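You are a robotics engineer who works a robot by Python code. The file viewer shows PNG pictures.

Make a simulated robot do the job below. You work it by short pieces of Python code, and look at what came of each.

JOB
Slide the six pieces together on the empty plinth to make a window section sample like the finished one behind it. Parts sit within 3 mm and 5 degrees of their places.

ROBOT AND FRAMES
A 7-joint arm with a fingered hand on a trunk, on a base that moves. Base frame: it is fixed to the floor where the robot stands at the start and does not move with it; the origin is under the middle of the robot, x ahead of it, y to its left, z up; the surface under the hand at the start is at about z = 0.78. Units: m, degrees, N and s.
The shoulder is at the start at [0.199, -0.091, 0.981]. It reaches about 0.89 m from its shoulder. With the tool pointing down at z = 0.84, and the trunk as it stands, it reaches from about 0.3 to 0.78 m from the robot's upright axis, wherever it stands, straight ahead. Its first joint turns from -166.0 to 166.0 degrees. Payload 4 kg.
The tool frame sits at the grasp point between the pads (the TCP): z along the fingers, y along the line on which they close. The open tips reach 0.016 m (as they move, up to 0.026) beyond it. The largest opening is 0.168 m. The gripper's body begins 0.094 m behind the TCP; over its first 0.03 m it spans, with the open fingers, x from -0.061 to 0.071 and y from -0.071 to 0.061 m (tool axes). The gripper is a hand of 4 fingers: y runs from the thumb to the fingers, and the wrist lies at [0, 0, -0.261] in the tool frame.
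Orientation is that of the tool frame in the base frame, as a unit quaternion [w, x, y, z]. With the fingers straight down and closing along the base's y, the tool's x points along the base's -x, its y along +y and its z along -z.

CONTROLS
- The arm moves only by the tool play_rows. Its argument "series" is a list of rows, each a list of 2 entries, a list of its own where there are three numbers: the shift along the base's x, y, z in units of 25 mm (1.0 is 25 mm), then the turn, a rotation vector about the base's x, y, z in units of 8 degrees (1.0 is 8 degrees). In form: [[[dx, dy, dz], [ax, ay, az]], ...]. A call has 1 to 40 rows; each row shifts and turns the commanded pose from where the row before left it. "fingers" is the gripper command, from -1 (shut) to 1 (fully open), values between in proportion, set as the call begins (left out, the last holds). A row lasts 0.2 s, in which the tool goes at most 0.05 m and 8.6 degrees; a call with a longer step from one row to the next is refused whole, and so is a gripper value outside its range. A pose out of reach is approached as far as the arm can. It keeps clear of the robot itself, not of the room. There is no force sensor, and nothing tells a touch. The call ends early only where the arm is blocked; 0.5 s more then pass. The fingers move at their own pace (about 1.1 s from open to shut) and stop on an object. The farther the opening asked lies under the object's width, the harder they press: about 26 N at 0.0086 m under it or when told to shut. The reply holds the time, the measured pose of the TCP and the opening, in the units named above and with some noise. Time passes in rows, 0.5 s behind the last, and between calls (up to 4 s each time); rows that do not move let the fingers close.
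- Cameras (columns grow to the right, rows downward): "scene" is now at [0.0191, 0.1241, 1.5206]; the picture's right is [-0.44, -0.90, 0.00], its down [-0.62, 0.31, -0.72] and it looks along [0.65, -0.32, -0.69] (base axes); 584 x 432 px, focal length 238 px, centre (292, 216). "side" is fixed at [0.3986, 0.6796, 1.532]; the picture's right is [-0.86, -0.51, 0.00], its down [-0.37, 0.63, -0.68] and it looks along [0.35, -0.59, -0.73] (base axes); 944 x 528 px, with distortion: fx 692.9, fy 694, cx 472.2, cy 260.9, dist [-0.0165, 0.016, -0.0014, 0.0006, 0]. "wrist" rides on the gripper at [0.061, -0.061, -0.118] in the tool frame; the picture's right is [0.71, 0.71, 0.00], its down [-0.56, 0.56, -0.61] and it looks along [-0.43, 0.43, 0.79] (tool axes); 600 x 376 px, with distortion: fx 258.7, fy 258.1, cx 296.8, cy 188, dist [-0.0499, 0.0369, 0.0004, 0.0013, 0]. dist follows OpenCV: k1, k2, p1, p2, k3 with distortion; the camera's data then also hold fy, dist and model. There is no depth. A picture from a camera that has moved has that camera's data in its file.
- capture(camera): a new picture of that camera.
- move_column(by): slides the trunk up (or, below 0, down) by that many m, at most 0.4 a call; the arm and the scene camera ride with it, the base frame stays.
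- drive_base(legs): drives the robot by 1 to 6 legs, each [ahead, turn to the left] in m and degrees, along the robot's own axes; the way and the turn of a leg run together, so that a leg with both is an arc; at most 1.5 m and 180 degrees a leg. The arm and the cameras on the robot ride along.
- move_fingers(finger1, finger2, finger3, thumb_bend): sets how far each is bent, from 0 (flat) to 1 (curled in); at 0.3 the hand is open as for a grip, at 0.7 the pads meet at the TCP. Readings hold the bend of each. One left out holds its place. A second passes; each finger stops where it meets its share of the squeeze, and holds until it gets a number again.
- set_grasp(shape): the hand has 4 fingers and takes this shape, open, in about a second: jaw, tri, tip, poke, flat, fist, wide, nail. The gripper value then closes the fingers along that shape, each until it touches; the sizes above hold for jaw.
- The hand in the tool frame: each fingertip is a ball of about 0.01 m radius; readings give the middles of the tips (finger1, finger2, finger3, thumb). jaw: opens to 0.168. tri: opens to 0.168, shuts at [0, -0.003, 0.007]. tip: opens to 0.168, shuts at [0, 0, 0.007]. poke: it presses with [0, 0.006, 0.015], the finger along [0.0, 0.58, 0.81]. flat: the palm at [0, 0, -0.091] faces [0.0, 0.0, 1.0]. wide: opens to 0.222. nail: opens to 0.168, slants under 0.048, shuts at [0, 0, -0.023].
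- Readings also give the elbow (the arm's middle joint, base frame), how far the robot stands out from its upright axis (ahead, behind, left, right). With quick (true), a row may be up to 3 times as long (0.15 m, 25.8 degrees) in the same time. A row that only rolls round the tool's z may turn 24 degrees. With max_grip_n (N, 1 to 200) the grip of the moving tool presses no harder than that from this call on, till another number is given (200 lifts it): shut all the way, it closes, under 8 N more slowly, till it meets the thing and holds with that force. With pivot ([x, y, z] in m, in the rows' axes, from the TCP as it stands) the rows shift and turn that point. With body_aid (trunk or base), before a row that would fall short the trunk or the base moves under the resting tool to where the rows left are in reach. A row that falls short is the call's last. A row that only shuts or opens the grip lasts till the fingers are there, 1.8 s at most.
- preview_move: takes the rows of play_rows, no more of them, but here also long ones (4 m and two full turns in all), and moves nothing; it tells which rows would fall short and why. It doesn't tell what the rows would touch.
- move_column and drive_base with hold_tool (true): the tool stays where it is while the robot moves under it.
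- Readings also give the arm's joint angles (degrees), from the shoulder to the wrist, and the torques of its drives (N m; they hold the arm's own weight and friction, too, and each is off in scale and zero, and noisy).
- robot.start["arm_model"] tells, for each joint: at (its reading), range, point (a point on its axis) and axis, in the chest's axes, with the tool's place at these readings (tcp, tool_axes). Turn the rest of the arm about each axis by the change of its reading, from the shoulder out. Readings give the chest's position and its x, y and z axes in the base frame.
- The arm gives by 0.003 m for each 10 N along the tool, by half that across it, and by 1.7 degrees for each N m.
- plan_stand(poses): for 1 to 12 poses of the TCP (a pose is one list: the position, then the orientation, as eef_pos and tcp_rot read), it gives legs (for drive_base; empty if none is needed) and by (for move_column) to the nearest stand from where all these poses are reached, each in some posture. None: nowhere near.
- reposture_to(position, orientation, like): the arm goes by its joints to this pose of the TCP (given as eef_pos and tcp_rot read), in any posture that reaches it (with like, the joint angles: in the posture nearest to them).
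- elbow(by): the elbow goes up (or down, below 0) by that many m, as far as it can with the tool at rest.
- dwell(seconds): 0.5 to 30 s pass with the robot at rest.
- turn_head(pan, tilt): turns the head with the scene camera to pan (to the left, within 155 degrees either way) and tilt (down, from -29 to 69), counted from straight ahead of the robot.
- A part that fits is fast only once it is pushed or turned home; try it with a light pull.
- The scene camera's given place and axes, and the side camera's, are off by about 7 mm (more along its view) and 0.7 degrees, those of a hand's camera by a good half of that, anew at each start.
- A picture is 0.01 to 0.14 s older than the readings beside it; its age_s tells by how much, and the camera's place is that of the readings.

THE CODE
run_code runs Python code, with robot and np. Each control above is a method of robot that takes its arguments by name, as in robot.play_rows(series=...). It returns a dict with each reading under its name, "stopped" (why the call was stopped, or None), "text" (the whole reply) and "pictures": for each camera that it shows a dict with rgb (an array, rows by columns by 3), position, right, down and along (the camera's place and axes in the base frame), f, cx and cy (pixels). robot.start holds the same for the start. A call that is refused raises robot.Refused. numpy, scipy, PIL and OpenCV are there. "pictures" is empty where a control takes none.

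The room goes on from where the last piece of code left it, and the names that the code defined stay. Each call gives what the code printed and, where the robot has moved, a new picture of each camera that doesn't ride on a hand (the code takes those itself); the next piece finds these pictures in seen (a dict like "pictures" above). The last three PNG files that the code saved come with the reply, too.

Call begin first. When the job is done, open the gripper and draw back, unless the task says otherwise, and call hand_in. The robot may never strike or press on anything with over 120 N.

Request:
begin()

```text
The code runs in /workdir/runs/start0.
t: 0.0
eef_pos: [0.4642, -0.1514, 1.1195]
tcp_rot: [0.001, -0.001, 1.0, 0.0]
grip_width: 0.1679
shape: jaw
bend: [0.3, 0.3, 0.3, 0.3]
fingertips: [[0.0932, 0.0001, 0.0076], [0.0003, 0.0932, 0.0064], [-0.0926, -0.0001, 0.0078], [-0.0003, -0.0929, 0.0071]]
joint angles: [33.4, -20.6, -10.2, 96.4, 0.0, 93.8, -102.8]
joint torques: [-0.49, 0.58, -7.32, -4.82, -0.09, -0.03, 0.03]
elbow: [0.1868, -0.0901, 1.3234]
trunk travel left (down, up): [-0.545, 0.045]
robot x, y, heading: [-0.0004, -0.002, -0.1]
stands out: [0.569, 0.255, 0.267, 0.267]
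chest position: [-0.0001, 0.0003, 1.0619]
chest axes: [[1.0, 0.0, 0.0], [0.0, 1.0, 0.0], [0.0, 0.0, 1.0]]
head pan, tilt: [-26.2, 43.8]
at 0 s; pictures: scene, side
```

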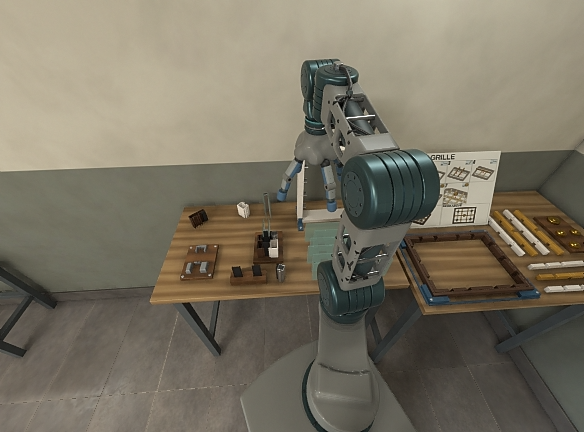

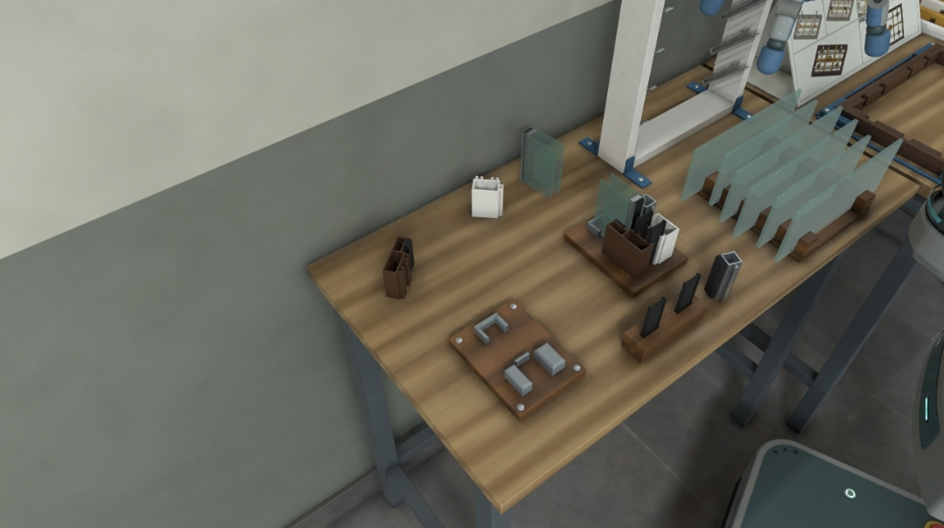

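```python
import numpy as np, cv2, json
from PIL import Image
s=robot.start
print(s.keys())
for k,v in s.items():
    if k not in('pictures','text'): print(k, v)
for c,p in s['pictures'].items():
    print(c,{k:v for k,v in p.items() if k!='rgb'})
def save(img,name,crop=None,scale=1):
    if crop: 
        x0,y0,x1,y1=crop; img=img[y0:y1,x0:x1]
    if scale!=1: img=cv2.resize(img,None,fx=scale,fy=scale,interpolation=cv2.INTER_CUBIC)
    Image.fromarray(img).save(name)
save(s['pictures']['side']['rgb'],'a.png',(360,100,780,430),3)
save(s['pictures']['scene']['rgb'],'b.png',(150,170,350,310),6)
```

```text
dict_keys(['stopped', 'text', 't', 'eef_pos', 'tcp_rot', 'grip_width', 'shape', 'bend', 'fingertips', 'joint angles', 'joint torques', 'elbow', 'trunk travel left (down, up)', 'robot x, y, heading', 'stands out', 'chest position', 'chest axes', 'head pan, tilt', 'pictures', 'arm_model'])
stopped None
t 0.0
eef_pos [0.4642, -0.1514, 1.1195]
tcp_rot [0.001, -0.001, 1.0, 0.0]
grip_width 0.1679
shape jaw
bend [0.3, 0.3, 0.3, 0.3]
fingertips [[0.0932, 0.0001, 0.0076], [0.0003, 0.0932, 0.0064], [-0.0926, -0.0001, 0.0078], [-0.0003, -0.0929, 0.0071]]
joint angles [33.4, -20.6, -10.2, 96.4, 0.0, 93.8, -102.8]
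joint torques [-0.49, 0.58, -7.32, -4.82, -0.09, -0.03, 0.03]
elbow [0.1868, -0.0901, 1.3234]
trunk travel left (down, up) [-0.545, 0.045]
robot x, y, heading [-0.0004, -0.002, -0.1]
stands out [0.569, 0.255, 0.267, 0.267]
chest position [-0.0001, 0.0003, 1.0619]
chest axes [[1.0, 0.0, 0.0], [0.0, 1.0, 0.0], [0.0, 0.0, 1.0]]
head pan, tilt [-26.2, 43.8]
arm_model {'at': [33.35, -20.64, -10.21, 96.41, 0.04, 93.81, -102.75], 'range': [[-164.0, 164.0], [-135.0, 135.0], [-84.0, 118.0], [2.0, 147.0], [-84.0, 84.0], [-115.0, 115.0], [-172.0, 172.0]], 'point': [[0.06, 0.0, -0.1597], [0.1986, -0.0913, -0.0797], [0.1986, -0.0913, 0.0001], [0.1878, -0.0888, 0.2646], [0.3914, -0.1347, 0.3145], [0.4642, -0.1512, 0.3194], [0.4642, -0.1512, 0.2494]], 'axis': [[0.0, 0.0, -1.0], [0.0, 0.0, -1.0], [0.22, 0.9755, 0.0], [0.22, 0.9755, 0.0], [0.0647, -0.0146, -0.9978], [0.2206, 0.9754, 0.0], [0.0, 0.0001, -1.0]], 'slides': [False, False, False, False, False, False, False], 'tcp': [0.4642, -0.1512, 0.0587], 'tool_axes': [[-1.0, -0.0001, 0.0], [-0.0001, 1.0, 0.0001], [0.0, 0.0001, -1.0]]}
scene {'position': array([0.0191, 0.1241, 1.5206]), 'right': array([-0.4417, -0.8971,  0.    ]), 'down': array([-0.6211,  0.3058, -0.7216]), 'along': array([ 0.6474, -0.3188, -0.6923]), 'f': 238.3, 'cx': 292.0, 'cy': 216.0, 'age_s': 0.037}
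wrist {'position': array([ 0.404 , -0.2131,  1.2394]), 'right': array([-0.7069,  0.7073, -0.0009]), 'down': array([0.5576, 0.5581, 0.6145]), 'along': array([ 0.4351,  0.4338, -0.7889]), 'f': 258.7, 'cx': 296.8, 'cy': 188.0, 'fy': 258.1, 'dist': array([-0.0499,  0.0369,  0.0004,  0.0013,  0.    ]), 'model': 'radial', 'age_s': 0.027}
side {'position': array([0.3986, 0.6796, 1.532 ]), 'right': array([-0.8623, -0.5064,  0.    ]), 'down': array([-0.3702,  0.6304, -0.6823]), 'along': array([ 0.3455, -0.5884, -0.7311]), 'f': 692.9, 'cx': 472.2, 'cy': 260.9, 'fy': 694.0, 'dist': array([-0.0165,  0.016 , -0.0014,  0.0006,  0.    ]), 'model': 'radial', 'age_s': 0.029}
at 0 s; pictures: a.png, b.png
```

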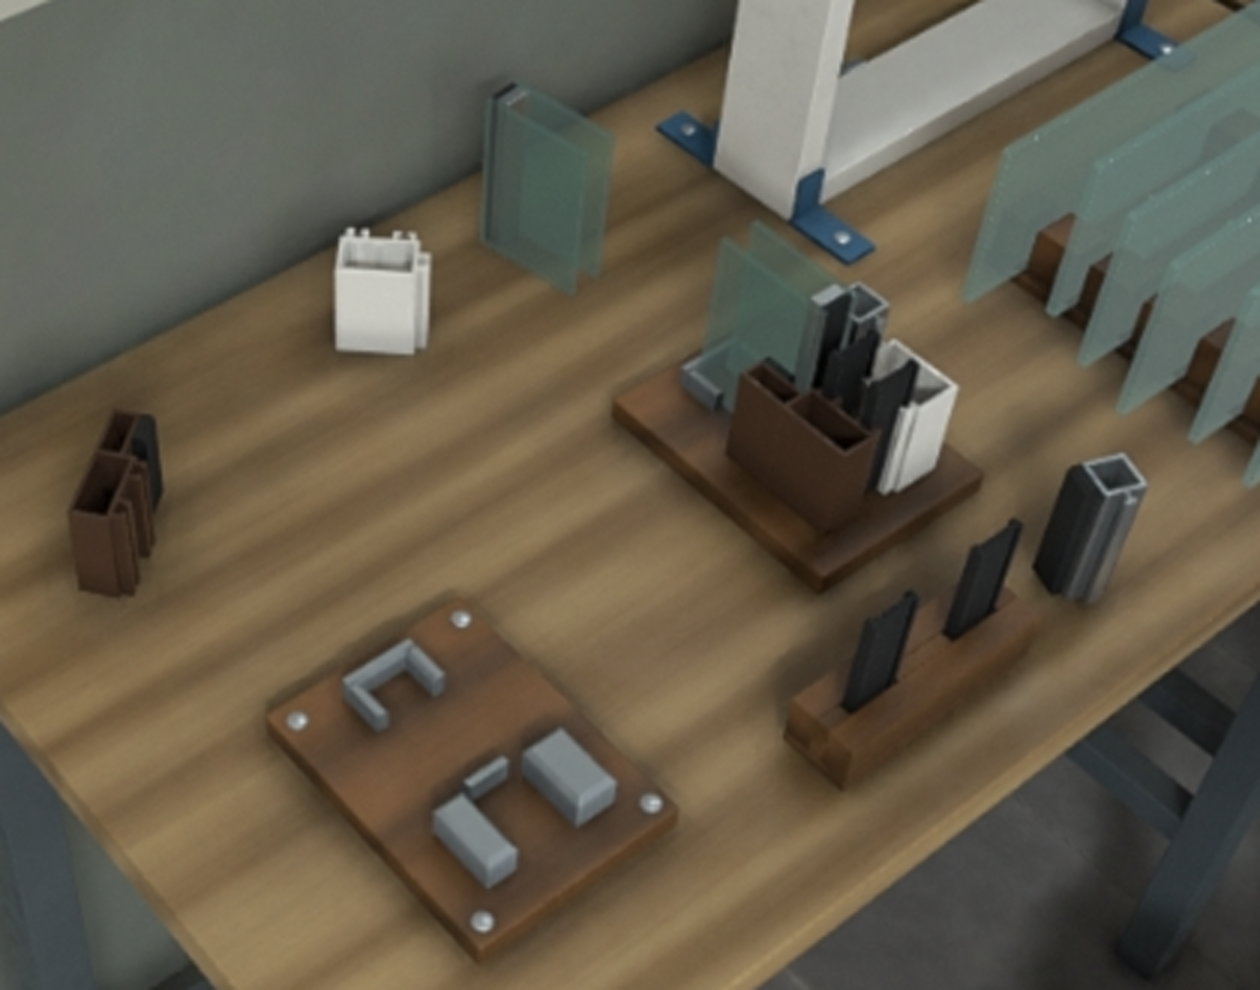

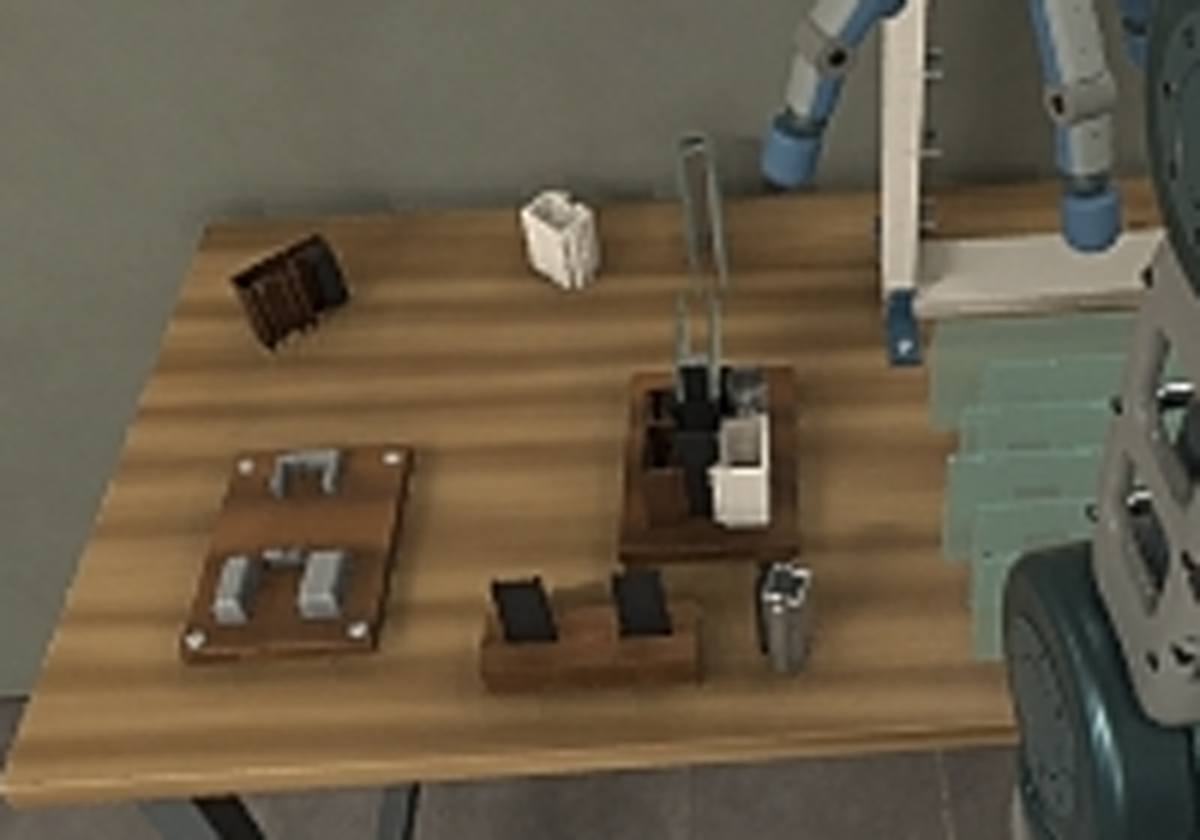

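```python
from scipy.spatial.transform import Rotation as Rot
def camK(p):
    K=np.array([[p['f'],0,p['cx']],[0,p.get('fy',p['f']),p['cy']],[0,0,1.]])
    d=np.array(p.get('dist',np.zeros(5)),float)
    R=np.stack([p['right'],p['down'],p['along']],1)
    u,_,vt=np.linalg.svd(R); R=u@vt
    return K,d,R,np.array(p['position'],float)
def ray(p,uv):
    K,d,R,t=camK(p)
    n=cv2.undistortPoints(np.array(uv,float).reshape(-1,1,2),K,d).reshape(-1,2)
    v=np.c_[n,np.ones(len(n))]@R.T
    return t,v
def unproj(p,uv,z):
    t,v=ray(p,uv)
    return (t+v*((z-t[2])/v[:,2:3])).squeeze()
def proj(p,X):
    K,d,R,t=camK(p)
    Xc=(np.array(X,float).reshape(-1,3)-t)@R
    return cv2.projectPoints(Xc,np.zeros(3),np.zeros(3),K,d)[0].reshape(-1,2)
def triang(obs):
    A=np.zeros((3,3));b=np.zeros(3)
    for p,uv in obs:
        t,v=ray(p,uv);v=v[0]/np.linalg.norm(v[0]);M=np.eye(3)-np.outer(v,v);A+=M;b+=M@t
    X=np.linalg.solve(A,b)
    return X,[np.round(proj(p,X)[0]-np.array(uv),1) for p,uv in obs]
np.set_printoptions(precision=4,suppress=True,linewidth=160)
S0=s['pictures']['side'];C0=s['pictures']['scene']
def A(x,y): return (360+(x+.5)/3-.5,100+(y+.5)/3-.5)
def B(x,y): return (150+(x+.5)/6-.5,170+(y+.5)/6-.5)
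for n,a,b in [('screwFL',A(297,720),B(246,466)),('screwFR',A(461,619),B(393,457)),('screwNR',A(651,803),B(358,630)),('screwNL',A(482,921),B(195,638))]:
    print(n,triang([(S0,a),(C0,b)]))
print('table corners',triang([(S0,(307,267)),(C0,B(207,226))]),triang([(S0,(499,510)),(C0,B(3,790))]))
for n,a in [('brown',A(110,570)),('white',A(380,335)),('glass',A(545,250)),('bead',A(1070,580)),('holder',A(900,700)),('sample',A(800,470))]:
    print(n,unproj(S0,a,0.78))
save(s['pictures']['wrist']['rgb'],'a.png',None,2)
```

```text
screwFL (array([0.6914, 0.2204, 0.8095]), [array([-1.8, -5.5]), array([-0.5,  2. ])])
screwFR (array([0.6563, 0.1358, 0.8111]), [array([-1.8, -5.3]), array([-0.4,  2. ])])
screwNR (array([0.5412, 0.183 , 0.8099]), [array([-2.1, -5.3]), array([-0.5,  2.1])])
screwNL (array([0.5767, 0.2675, 0.8089]), [array([-2.4, -6.2]), array([-0.7,  2.3])])
table corners (array([0.956 , 0.2102, 0.7944]), [array([-1.6, -5.5]), array([-0.3,  1.8])]) (array([0.5437, 0.3806, 0.7826]), [array([-3.3, -8.5]), array([-1.3,  3.1])])
brown [0.8191 0.1778 0.78  ]
white [ 0.7891 -0.0298  0.78  ]
glass [ 0.7445 -0.1357  0.78  ]
bead [ 0.4223 -0.0477  0.78  ]
holder [0.4674 0.061  0.78  ]
sample [ 0.5601 -0.0502  0.78  ]
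at 0 s; pictures: a.png
```

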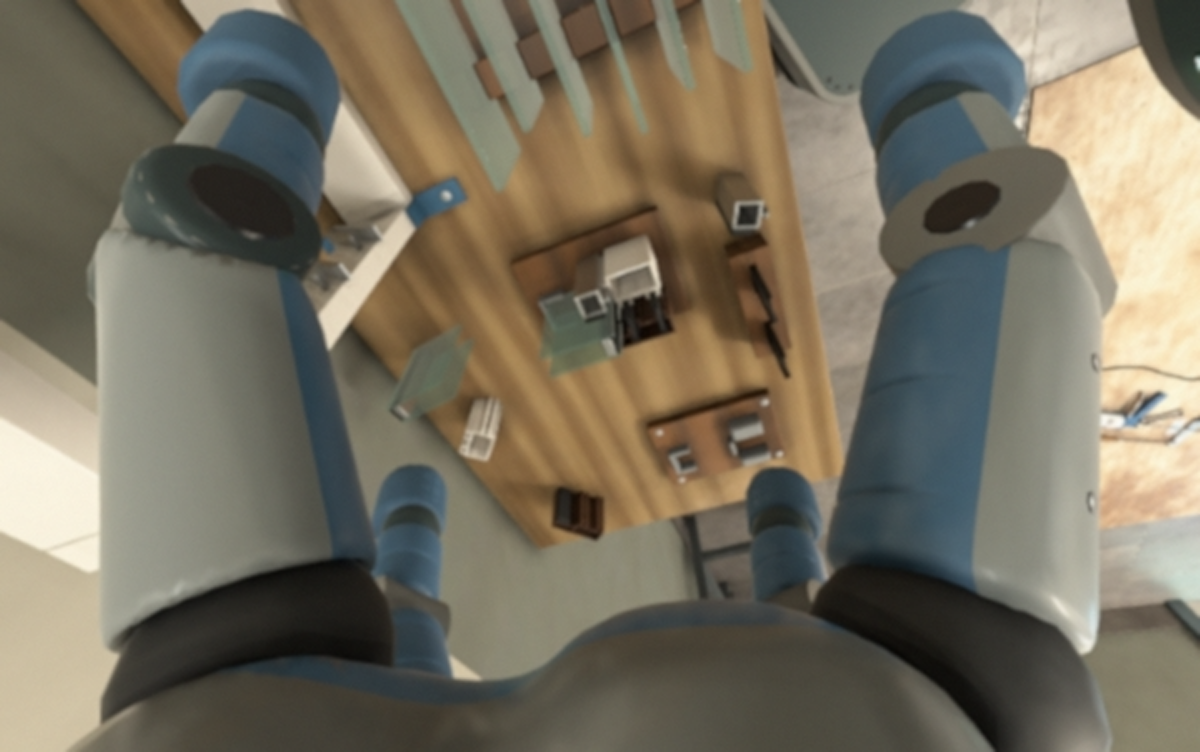

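```python
TH=np.radians(-22.4)
U=np.array([np.cos(TH),np.sin(TH),0]);V=np.array([-np.sin(TH),np.cos(TH),0]);Z=np.array([0,0,1.])
RT=np.stack([U,V,Z],1)
def W(u,v,z): return RT@np.array([u,v,z])
def T(X): return np.array(X)@RT
def q2R(q): return Rot.from_quat([q[1],q[2],q[3],q[0]]).as_matrix()
def R2q(R): q=Rot.from_matrix(R).as_quat(); return [q[3],q[0],q[1],q[2]]
def Rz(a): return Rot.from_euler('z',a,degrees=True).as_matrix()
RD=np.diag([-1.,1,-1])
def Rdown(yaw): return RT@Rz(yaw)@RD   # yaw in table frame
poses=[list(W(u,v,0.84))+R2q(Rdown(0)) for u,v in [(0.69,0.477),(0.741,0.273),(0.74,0.158),(0.409,0.117),(0.493,0.42)]]
print(robot.plan_stand(poses=[[float(x) for x in p] for p in poses])['text'])
tgt=W(0.04,0.27,0);a=np.degrees(np.arctan2(tgt[1],tgt[0]));d=np.hypot(*tgt[:2]);print(a,d)
r=robot.drive_base(legs=[[0,float(a)],[float(d),0],[0,float(-22.4-a)]])
print(r['text'])
```

```text
legs: [[0.0, 56.3], [0.2704, 0.0], [0.0, -56.3]]
by: 0.0
59.17303097851933 0.27294688127912364
t: 8.0
eef_pos: [0.5058, -0.0862, 1.1199]
tcp_rot: [0.0, 0.198, 0.98, 0.0]
grip_width: 0.1679
shape: jaw
bend: [0.3, 0.3, 0.3, 0.3]
fingertips: [[0.0932, 0.0001, 0.0076], [0.0003, 0.0932, 0.0064], [-0.0926, -0.0001, 0.0078], [-0.0003, -0.0929, 0.0071]]
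joint angles: [33.4, -20.7, -10.1, 96.3, 0.3, 93.8, -103.0]
joint torques: [-1.16, 1.19, -6.7, -4.9, -0.12, -0.02, 0.04]
elbow: [0.2713, 0.0776, 1.3281]
trunk travel left (down, up): [-0.545, 0.045]
robot x, y, heading: [0.1351, 0.2287, -22.9]
stands out: [0.57, 0.262, 0.267, 0.267]
chest position: [0.1373, 0.2338, 1.061]
chest axes: [[0.921, -0.3895, -0.0001], [0.3895, 0.921, 0.0], [0.0001, 0.0, 1.0]]
head pan, tilt: [-26.2, 43.8]
at 8 s; pictures: scene, side
```

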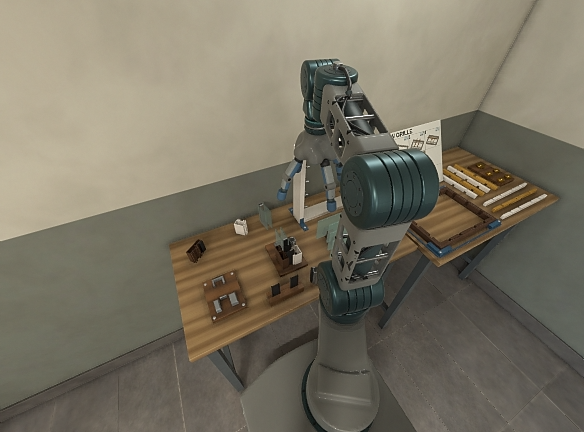

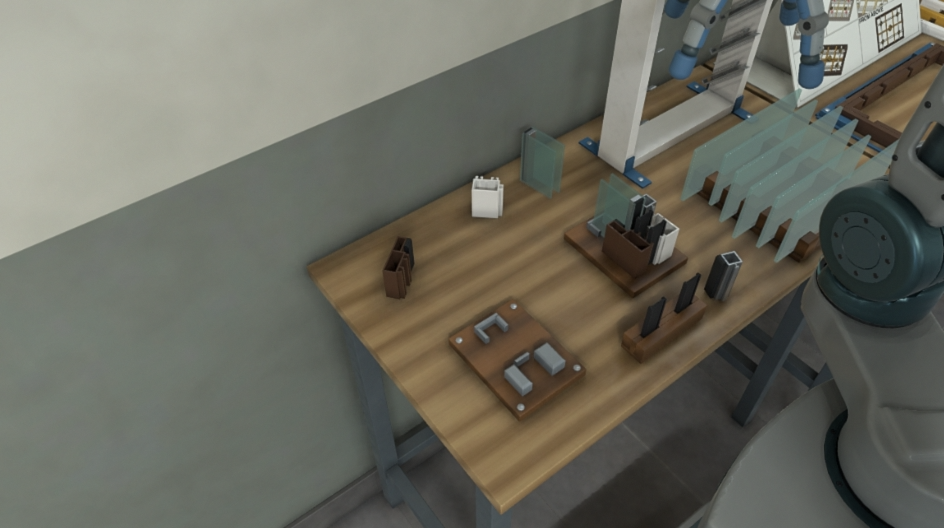

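```python
w0=s['pictures']['wrist']; R0=q2R(s['tcp_rot'])
_,_,Rc0,tc0=camK(w0)
Rtc=R0.T@Rc0; ttc=R0.T@(tc0-np.array(s['eef_pos'])); print(Rtc,ttc)
class St: pass
st=St(); st.p=np.array(r['eef_pos']); st.R=q2R(r['tcp_rot']); st.r=r
LOG=[]
def rows_to(p0,R0,p1,R1,step=0.03,ang=7.5):
    dp=np.array(p1)-p0; rv=Rot.from_matrix(R1@R0.T).as_rotvec(degrees=True)
    n=int(max(1,np.ceil(np.linalg.norm(dp)/step-1e-9),np.ceil(np.linalg.norm(rv)/ang-1e-9)))
    return [[[float(x) for x in dp/n/0.025],[float(x) for x in rv/n/8]] for _ in range(n)]
def report(r,tag=''):
    p=np.array(r['eef_pos']);R=q2R(r['tcp_rot'])
    e=Rot.from_matrix(RT.T@R@st.R.T@RT).as_rotvec(degrees=True)
    print(tag,'t',r['t'],'uvz',T(p),'err mm',np.round(T(p-st.p)*1e3,1),'rot',np.round(e,1),'w',r['grip_width'],'stop',r['stopped'])
def goto(p,R=None,step=0.03,ang=7.5,quiet=False,**kw):
    if R is None: R=st.R
    rows=rows_to(st.p,st.R,p,R,step,ang)
    for i in range(0,len(rows),40):
        r=robot.play_rows(series=rows[i:i+40],**kw)
        st.r=r
        if r['stopped']: break
    st.p=np.array(p,float);st.R=R.copy()
    if not quiet or r['stopped']: report(r)
    if r['stopped']:
        print(r['text']); sync(); raise RuntimeError('stopped')
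    return r
def sync():
    st.p=np.array(st.r['eef_pos']);st.R=q2R(st.r['tcp_rot'])
def prev(p,R):
    rows=rows_to(st.p,st.R,p,R,0.06,12)
    return robot.preview_move(series=rows)['text']
def Rview(yaw,tilt):
    R=Rdown(yaw); ax=R@np.array([1,1,0])/np.sqrt(2)
    return Rot.from_rotvec(ax*np.radians(tilt)).as_matrix()@R
def campose(X,R,dist,uv=(297,188)):
    d=np.array([(uv[0]-296.8)/258.7,(uv[1]-188)/258.1,1]);d/=np.linalg.norm(d)
    c=np.array(X)-R@Rtc@d*dist
    return c-R@ttc
PICS={}
def cap(name,cam='wrist'):
    r=robot.capture(camera=cam);p=dict(r['pictures'][cam]);p['eef']=np.array(r['eef_pos']);p['Rt']=q2R(r['tcp_rot']);p['tips']=np.array(r['fingertips'])
    p['cmdp']=st.p.copy();p['cmdR']=st.R.copy()
    PICS[name]=p;st.r=r;return p
def lowest(p,R):
    tips=np.array(st.r['fingertips']);return (p+tips@R.T)[:,2].min()-0.012
for t in(20,-20): print(t,T(Rview(-45,t)@Rtc[:,2]))
```

```text
[[ 0.7055 -0.56   -0.4344]
 [ 0.7087  0.557   0.433 ]
 [-0.0005 -0.6134  0.7898]] [ 0.0601 -0.0616 -0.12  ]
20 [ 0.3062 -0.001  -0.952 ]
-20 [ 0.8465 -0.001  -0.5324]
at 8 s; pictures: none, as the robot has not moved
```

```python
R=Rview(-45,18);p=campose(W(0.52,0.167,0.86),R,0.22,(297,130));print(T(p),lowest(p,R));print(prev(p,R))
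goto(p,R)
P=cap('s1');save(P['rgb'],'a.png',None,2);save(P['rgb'],'b.png',(200,20,400,230),5)
```

```text
[0.5373 0.168  0.9376] 0.8979201160844599
every row is in reach
fingertips at the last pose, as now bent (base frame): [[0.526, 0.035, 0.951], [0.642, -0.013, 0.91], [0.592, -0.134, 0.91], [0.476, -0.086, 0.951]]
 t 10.1 uvz [0.5381 0.1662 0.9382] err mm [ 0.8 -1.8  0.6] rot [-0.2  0.1 -0.3] w 0.1679 stop None
Traceback (most recent call last):
  File "code5", line 4, in <module>
    P=cap('s1');save(P['rgb'],'a.png',None,2);save(P['rgb'],'b.png',(200,20,400,230),5)
  File "code4", line 42, in cap
    r=robot.capture(camera=cam);p=dict(r['pictures'][cam]);p['eef']=np.array(r['eef_pos']);p['Rt']=q2R(r['tcp_rot']);p['tips']=np.array(r['fingertips'])
                                                                             ~^^^^^^^^^^^
KeyError: 'eef_pos'
at 10 s; pictures: scene, side
```

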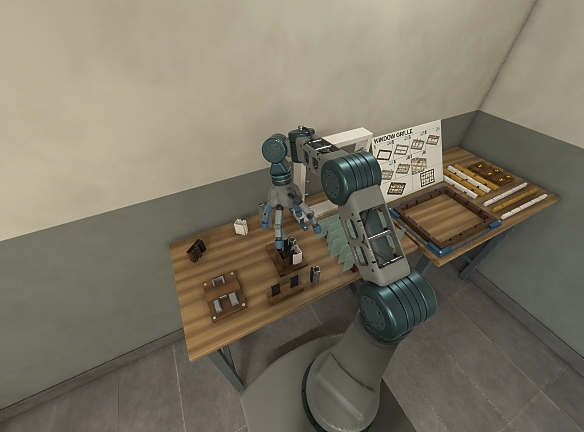

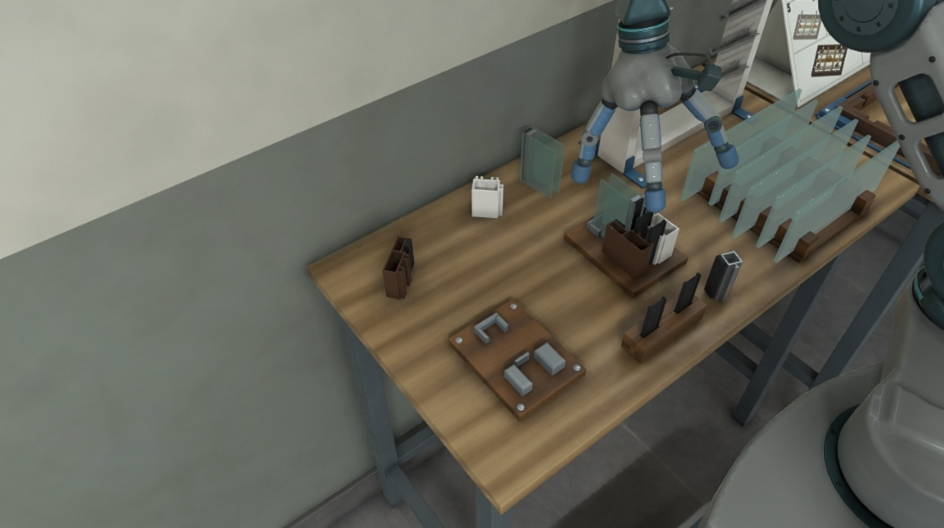

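```python
rr=robot.capture(camera='wrist');print(rr.keys(),rr['text'])
def cap(name,cam='wrist'):
    r=robot.capture(camera=cam);p=dict(r['pictures'][cam]);r=st.r;p['eef']=np.array(r['eef_pos']);p['Rt']=q2R(r['tcp_rot']);p['tips']=np.array(r['fingertips'])
    p['cmdp']=st.p.copy();p['cmdR']=st.R.copy()
    PICS[name]=p;return p
print(st.r['text'])
P=cap('s1');save(P['rgb'],'a.png',None,2);save(P['rgb'],'b.png',(200,20,400,230),5)
print(P['Rt'].T@(P['position']-P['eef']))
```

```text
dict_keys(['stopped', 'text', 'taken', 'pictures']) taken
t: 10.1
eef_pos: [0.5608, -0.0514, 0.9382]
tcp_rot: [-0.154, 0.55, 0.82, -0.032]
grip_width: 0.1679
shape: jaw
bend: [0.3, 0.3, 0.3, 0.3]
fingertips: [[0.0932, 0.0001, 0.0076], [0.0003, 0.0932, 0.0064], [-0.0926, -0.0001, 0.0078], [-0.0003, -0.0929, 0.0071]]
joint angles: [66.7, -65.9, 42.7, 65.1, -56.9, 90.5, 11.1]
joint torques: [-0.9, 0.19, -18.16, -4.12, -0.41, 0.2, 0.04]
elbow: [0.379, -0.0358, 1.2282]
joints allow a turn about the tool's z of: [310.0, -200.0]
trunk travel left (down, up): [-0.545, 0.045]
robot x, y, heading: [0.1351, 0.2287, -22.9]
stands out: [0.642, 0.262, 0.267, 0.267]
chest position: [0.1362, 0.2336, 1.0602]
chest axes: [[0.9214, -0.3886, 0.0001], [0.3886, 0.9214, 0.0002], [-0.0001, -0.0001, 1.0]]
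head pan, tilt: [-26.2, 43.8]
[ 0.0606 -0.0591 -0.1195]
at 10 s; pictures: a.png, b.png
```

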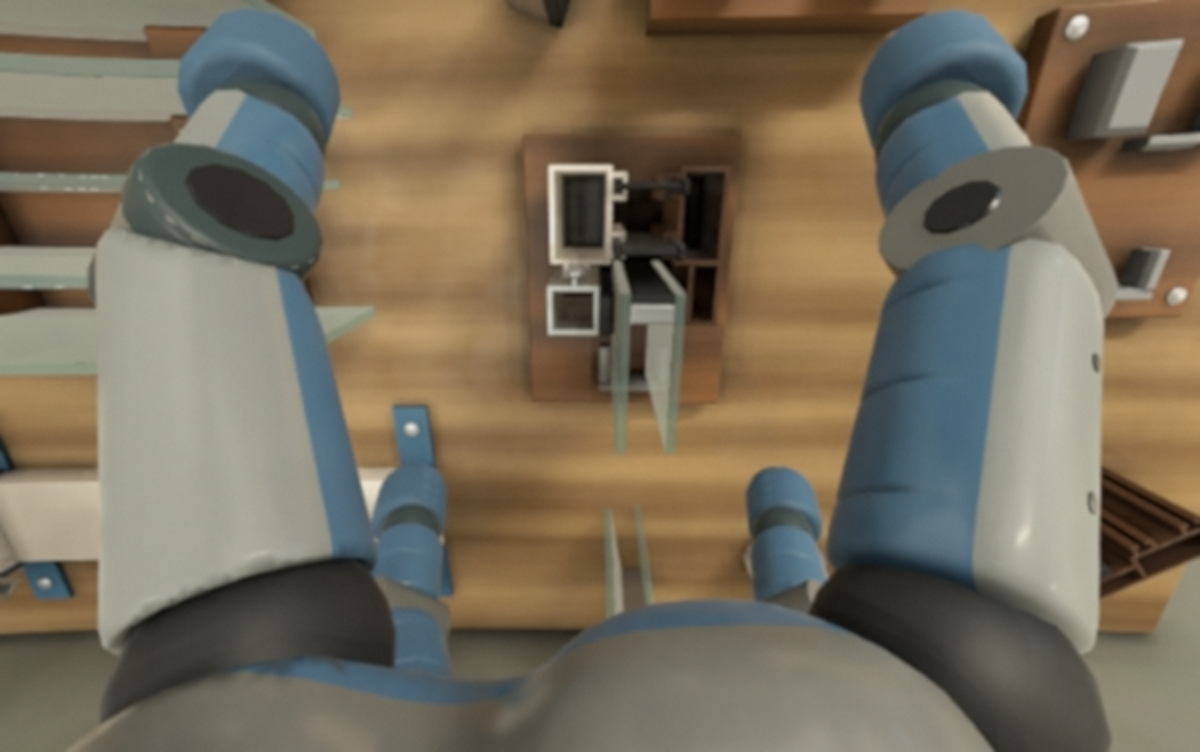

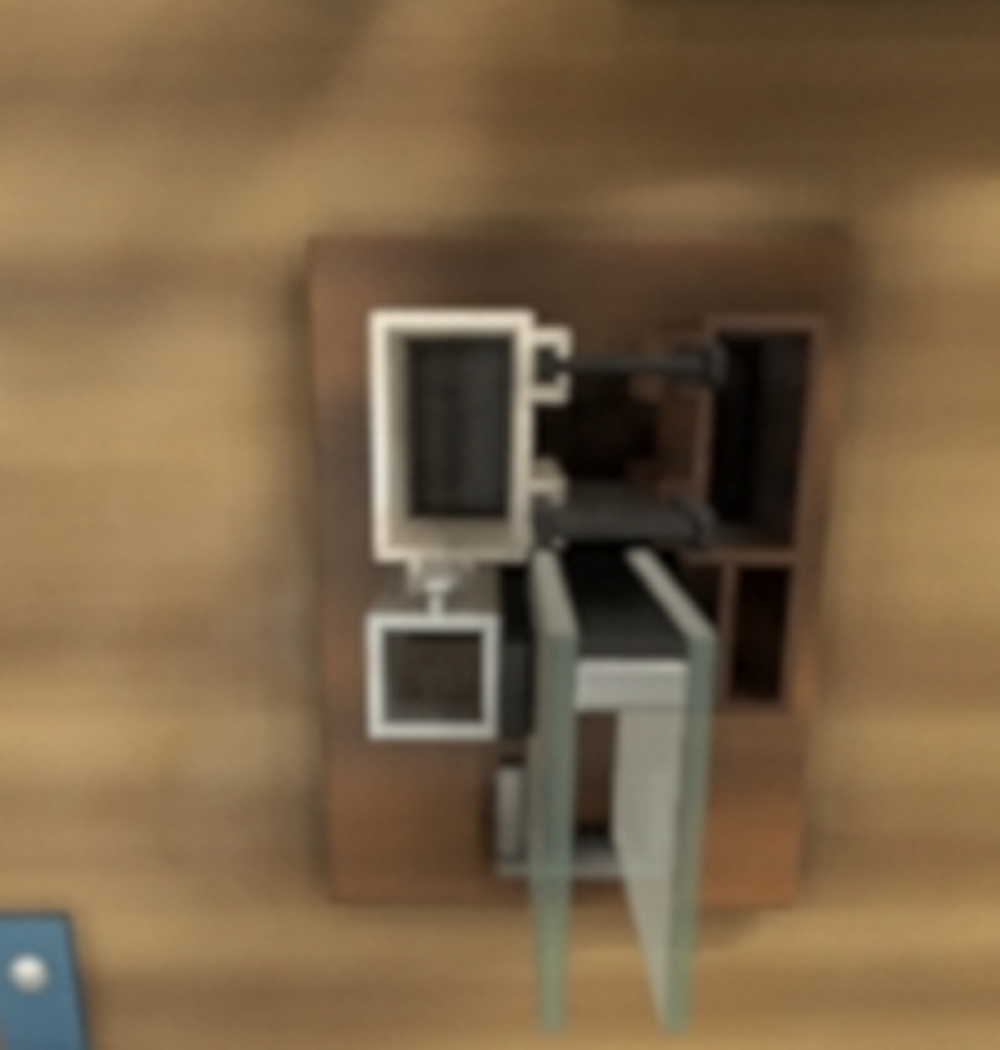

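```python
cp=[];ep=[];eq=[];ims=[];ja=[]
for i in range(8):
    r=robot.dwell(seconds=0.5);ep.append(T(r['eef_pos']));eq.append(r['tcp_rot']);ja.append(r['joint angles'])
    c=robot.capture(camera='wrist')['pictures']['wrist'];cp.append(np.r_[T(c['position']),c['along']]);ims.append(c['rgb'])
print(np.array(ep));print(np.array(eq));print(np.array(cp));print(np.array(ja));print(r['t'],T(st.p))
ims=np.array(ims,float);print(ims.std(0).mean())
m=ims.mean(0)
def enh(m,g=0.6): return (255*np.clip(m/255,0,1)**g).astype(np.uint8)
save(enh(m),'b.png',(250,55,390,235),7)
```

```text
[[0.5381 0.1667 0.9379]
 [0.5381 0.1666 0.938 ]
 [0.5381 0.1667 0.938 ]
 [0.5381 0.1667 0.938 ]
 [0.5381 0.1667 0.938 ]
 [0.5381 0.1667 0.938 ]
 [0.5381 0.1667 0.938 ]
 [0.5381 0.1667 0.938 ]]
[[-0.152  0.55   0.821 -0.03 ]
 [-0.152  0.549  0.821 -0.03 ]
 [-0.152  0.549  0.821 -0.03 ]
 [-0.152  0.549  0.821 -0.03 ]
 [-0.152  0.549  0.821 -0.03 ]
 [-0.152  0.549  0.821 -0.03 ]
 [-0.152  0.549  0.821 -0.03 ]
 [-0.152  0.549  0.821 -0.03 ]]
[[ 0.4936  0.1674  1.0765  0.3138 -0.1323 -0.9402]
 [ 0.4936  0.1673  1.0765  0.3141 -0.1322 -0.9402]
 [ 0.4936  0.1673  1.0765  0.314  -0.1322 -0.9402]
 [ 0.4936  0.1673  1.0765  0.314  -0.1322 -0.9402]
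 [ 0.4935  0.1674  1.0765  0.314  -0.1321 -0.9402]
 [ 0.4936  0.1673  1.0765  0.314  -0.1321 -0.9402]
 [ 0.4936  0.1673  1.0765  0.314  -0.1321 -0.9402]
 [ 0.4936  0.1673  1.0765  0.314  -0.1321 -0.9402]]
[[ 67.1 -66.3  42.8  64.8 -57.1  90.5  11.2]
 [ 67.1 -66.3  42.8  64.8 -57.1  90.5  11.1]
 [ 67.1 -66.3  42.8  64.8 -57.1  90.5  11.1]
 [ 67.1 -66.3  42.8  64.8 -57.1  90.5  11.1]
 [ 67.1 -66.3  42.8  64.8 -57.1  90.5  11.1]
 [ 67.1 -66.3  42.8  64.8 -57.1  90.5  11.1]
 [ 67.1 -66.3  42.8  64.8 -57.1  90.5  11.1]
 [ 67.1 -66.3  42.8  64.8 -57.1  90.5  11.1]]
14.2 [0.5373 0.168  0.9376]
5.99314320809642
at 14 s; pictures: scene, side, b.png
```

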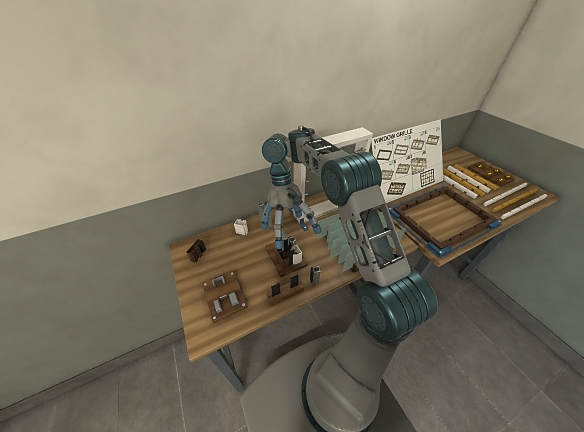

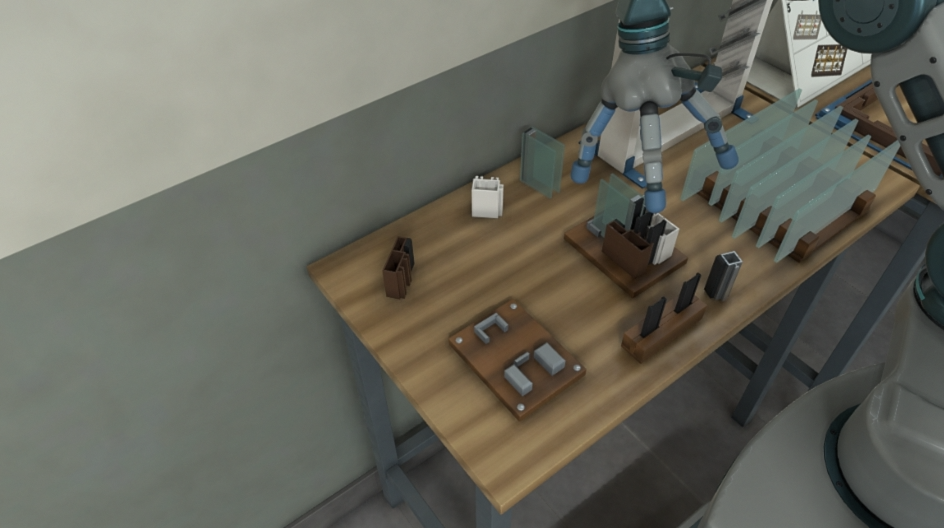

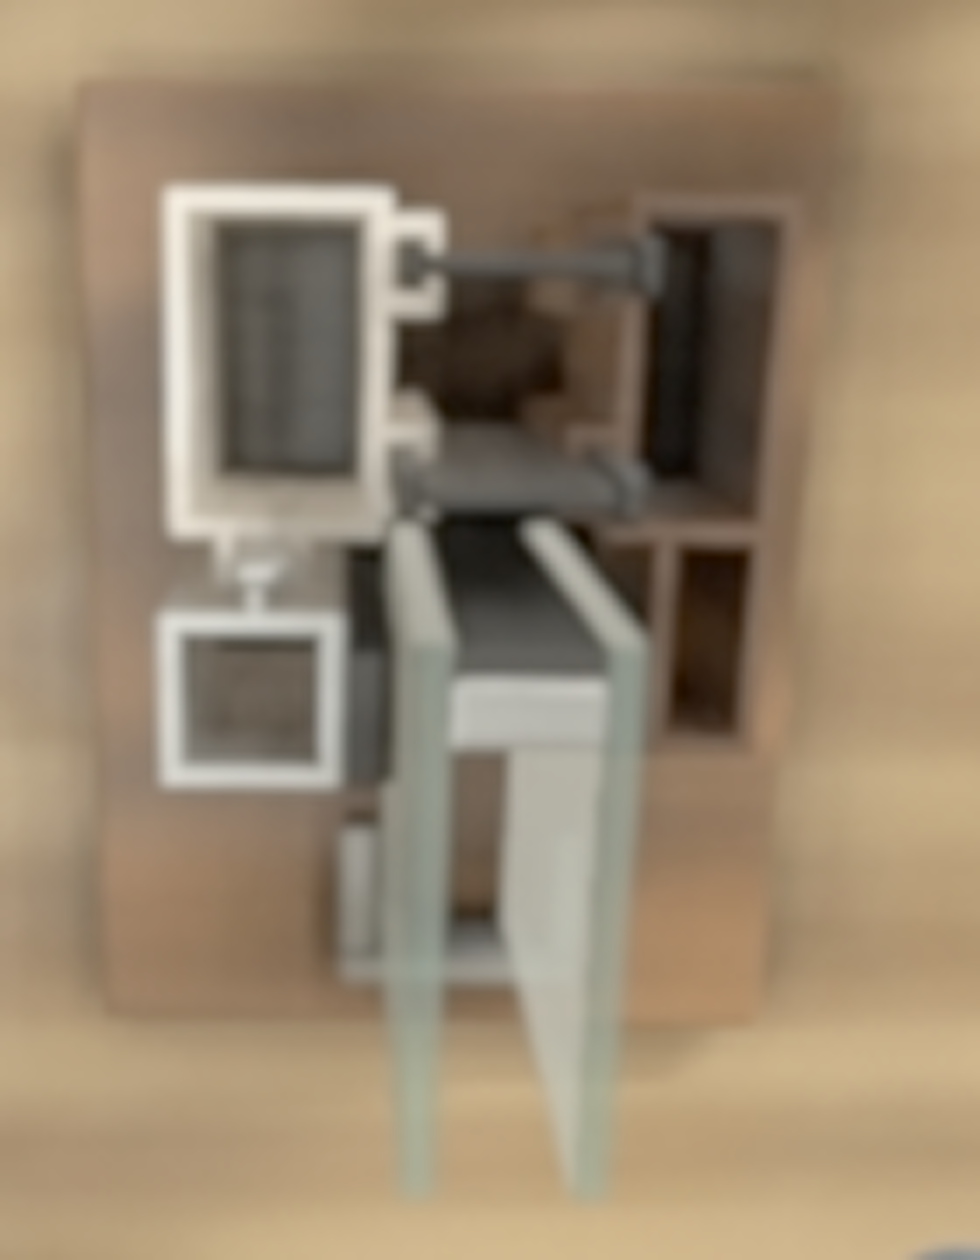

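```python
import time
def cap(name,n=3,settle=True):
    if settle: st.r=robot.dwell(seconds=0.6)
    cs=[robot.capture(camera='wrist')['pictures']['wrist'] for i in range(n)]
    p=dict(cs[-1]);p['m']=np.mean([c['rgb'].astype(np.float32) for c in cs],0);p['rgb']=p['m'].round().astype(np.uint8)
    r=st.r;p['eef']=np.array(r['eef_pos']);p['Rt']=q2R(r['tcp_rot']);p['tips']=np.array(r['fingertips']);p['ja']=r['joint angles']
    p['cmdp']=st.p.copy();p['cmdR']=st.R.copy()
    PICS[name]=p;return p
t0=time.time()
cap('s1')
def view(name,X,yaw,tilt,dist,uv=(297,150),zmin=0.895):
    R=Rview(yaw,tilt);p=campose(X,R,dist,uv)
    lo=lowest(p,R)
    if lo<zmin: p=p+Z*(zmin-lo)
    goto(p,R);return cap(name)
def sheet(names,fn,crop=(150,0,450,300),sc=2,g=0.8,cols=2):
    L=[cv2.resize(enh(PICS[n]['m'],g)[crop[1]:crop[3],crop[0]:crop[2]],None,fx=sc,fy=sc,interpolation=cv2.INTER_CUBIC) for n in names]
    while len(L)%cols: L.append(L[0]*0)
    Image.fromarray(np.vstack([np.hstack(L[i:i+cols]) for i in range(0,len(L),cols)])).save(fn)
XS=W(0.52,0.167,0.85);XP=W(0.493,0.42,0.80)
view('s2',XS,-45,-10,0.22,(297,170))
view('s3',XS,-135,0,0.21,(297,170))
view('p1',XP,-135,0,0.2,(297,150),0.83)
view('p2',XP,-45,18,0.21,(297,130),0.83)
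sheet(['s2','s3','p1','p2'],'a.png')
print(time.time()-t0)
```

```text
 t 16.9 uvz [0.4739 0.1667 0.9258] err mm [ 0.8 -1.4 -0.1] rot [-0.1  0.2  0.1] w 0.1679 stop None
 t 20.6 uvz [0.5216 0.1974 0.9143] err mm [ 0.6 -0.5 -0.5] rot [0.  0.2 0.1] w 0.1679 stop None
 t 23.5 uvz [0.4853 0.4366 0.8714] err mm [-8.7  4.3 17.3] rot [-3.  -4.   0.6] w 0.168 stop None
 t 27.8 uvz [0.5121 0.4225 0.8727] err mm [0.6 1.5 3.1] rot [ 0.6 -1.2 -0.1] w 0.1676 stop None
28.41104555130005
at 28 s; pictures: scene, side, a.png
```

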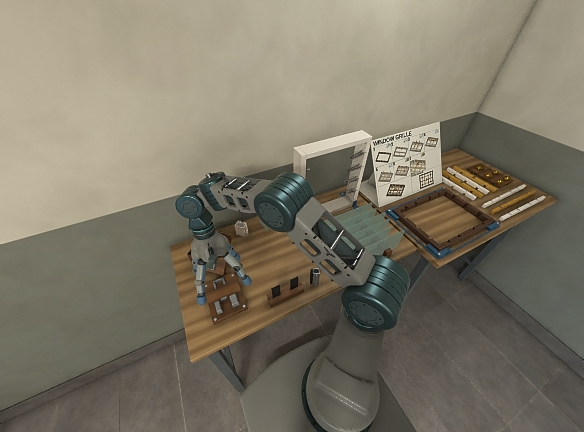

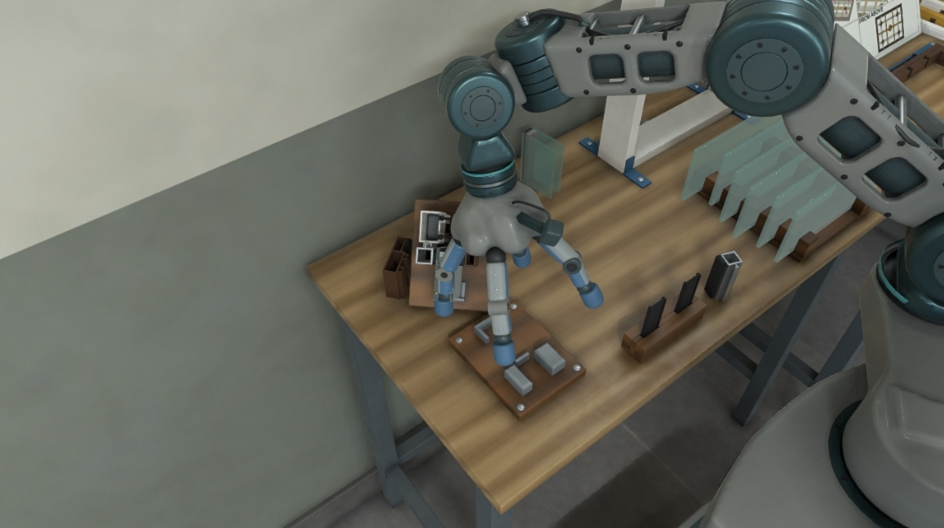

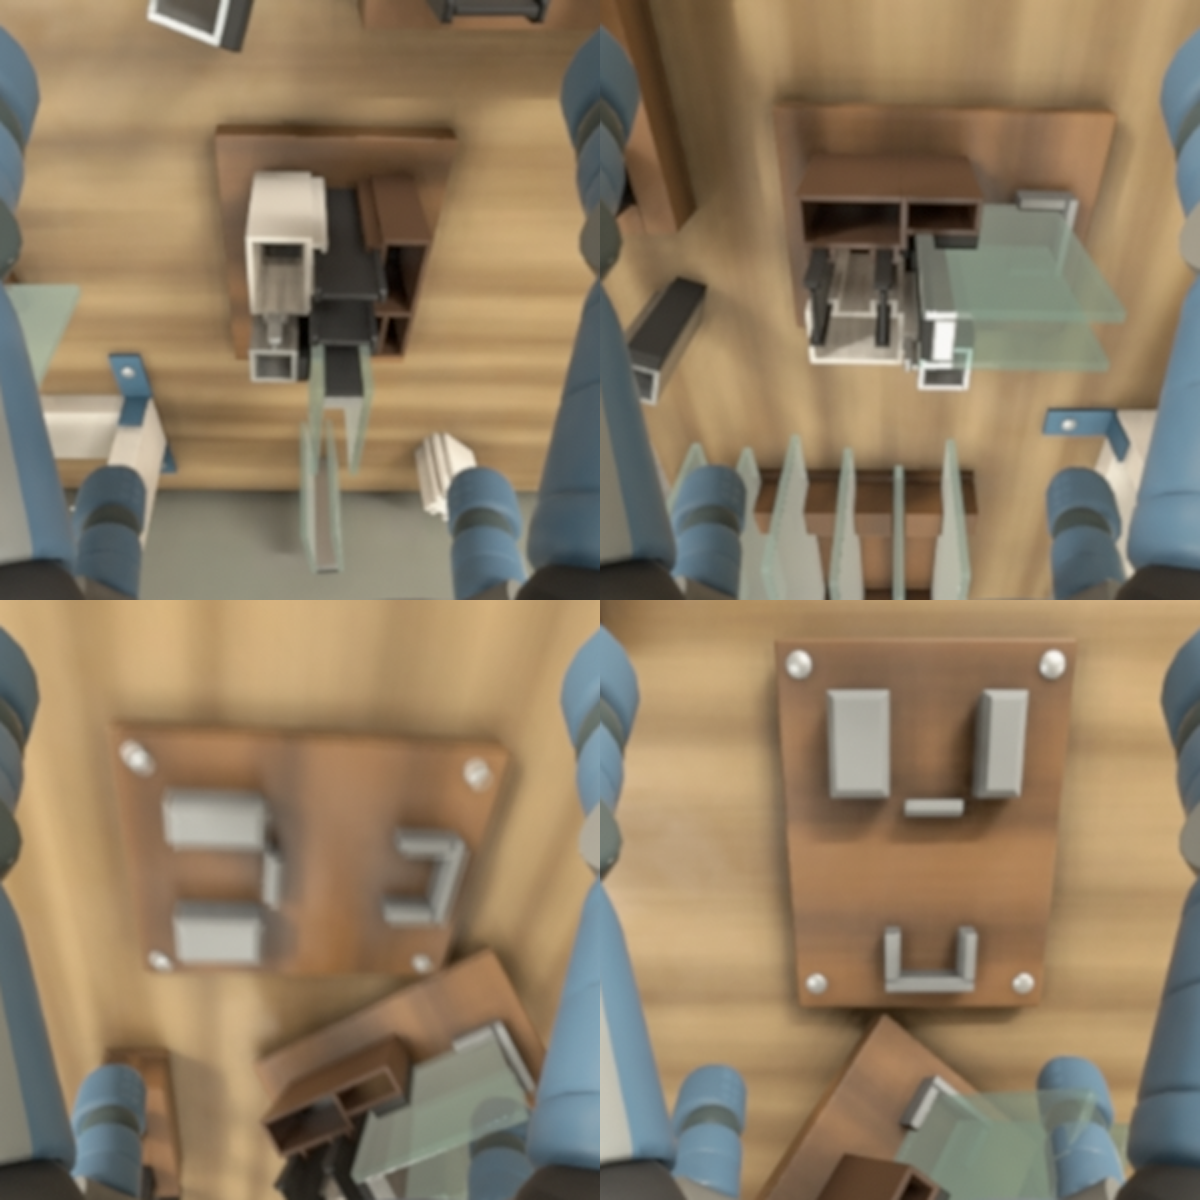

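```python
print(st.r['text'])
P=cap('m1')
save(P['rgb'],'a.png',None,2)
sd=np.mean([robot.capture(camera='side')['pictures']['side']['rgb'].astype(float) for i in range(3)],0)
save(enh(sd,0.8),'b.png',(360,150,620,400),5)
sc=np.mean([robot.capture(camera='scene')['pictures']['scene']['rgb'].astype(float) for i in range(3)],0)
save(enh(sc,0.8),'c.png',(160,200,340,340),7)
print(T(P['eef']+P['tips']@P['Rt'].T))
```

```text
t: 28.4
eef_pos: [0.6337, 0.1956, 0.8721]
tcp_rot: [-0.148, 0.548, 0.823, -0.026]
grip_width: 0.1676
shape: jaw
bend: [0.3, 0.33, 0.3, 0.3]
fingertips: [[0.0932, 0.0001, 0.0076], [0.0006, 0.0882, 0.008], [-0.0926, -0.0001, 0.0078], [-0.0003, -0.0929, 0.0071]]
joint angles: [53.0, -84.1, 50.6, 66.0, -37.8, 75.2, 21.2]
joint torques: [-0.07, 0.36, -17.19, -3.51, -0.16, -0.31, -0.02]
elbow: [0.4567, 0.0803, 1.208]
trunk travel left (down, up): [-0.555, 0.035]
robot x, y, heading: [0.1351, 0.2287, -22.9]
stands out: [0.607, 0.262, 0.267, 0.267]
chest position: [0.1364, 0.2338, 1.0717]
chest axes: [[0.9215, -0.3885, 0.0005], [0.3885, 0.9215, 0.0002], [-0.0006, 0.0, 1.0]]
head pan, tilt: [-26.2, 43.8]
[[0.4463 0.4881 0.8849]
 [0.5686 0.4851 0.8461]
 [0.5717 0.3567 0.8453]
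 [0.447  0.3562 0.8853]]
at 29 s; pictures: scene, side, a.png, b.png, c.png
```

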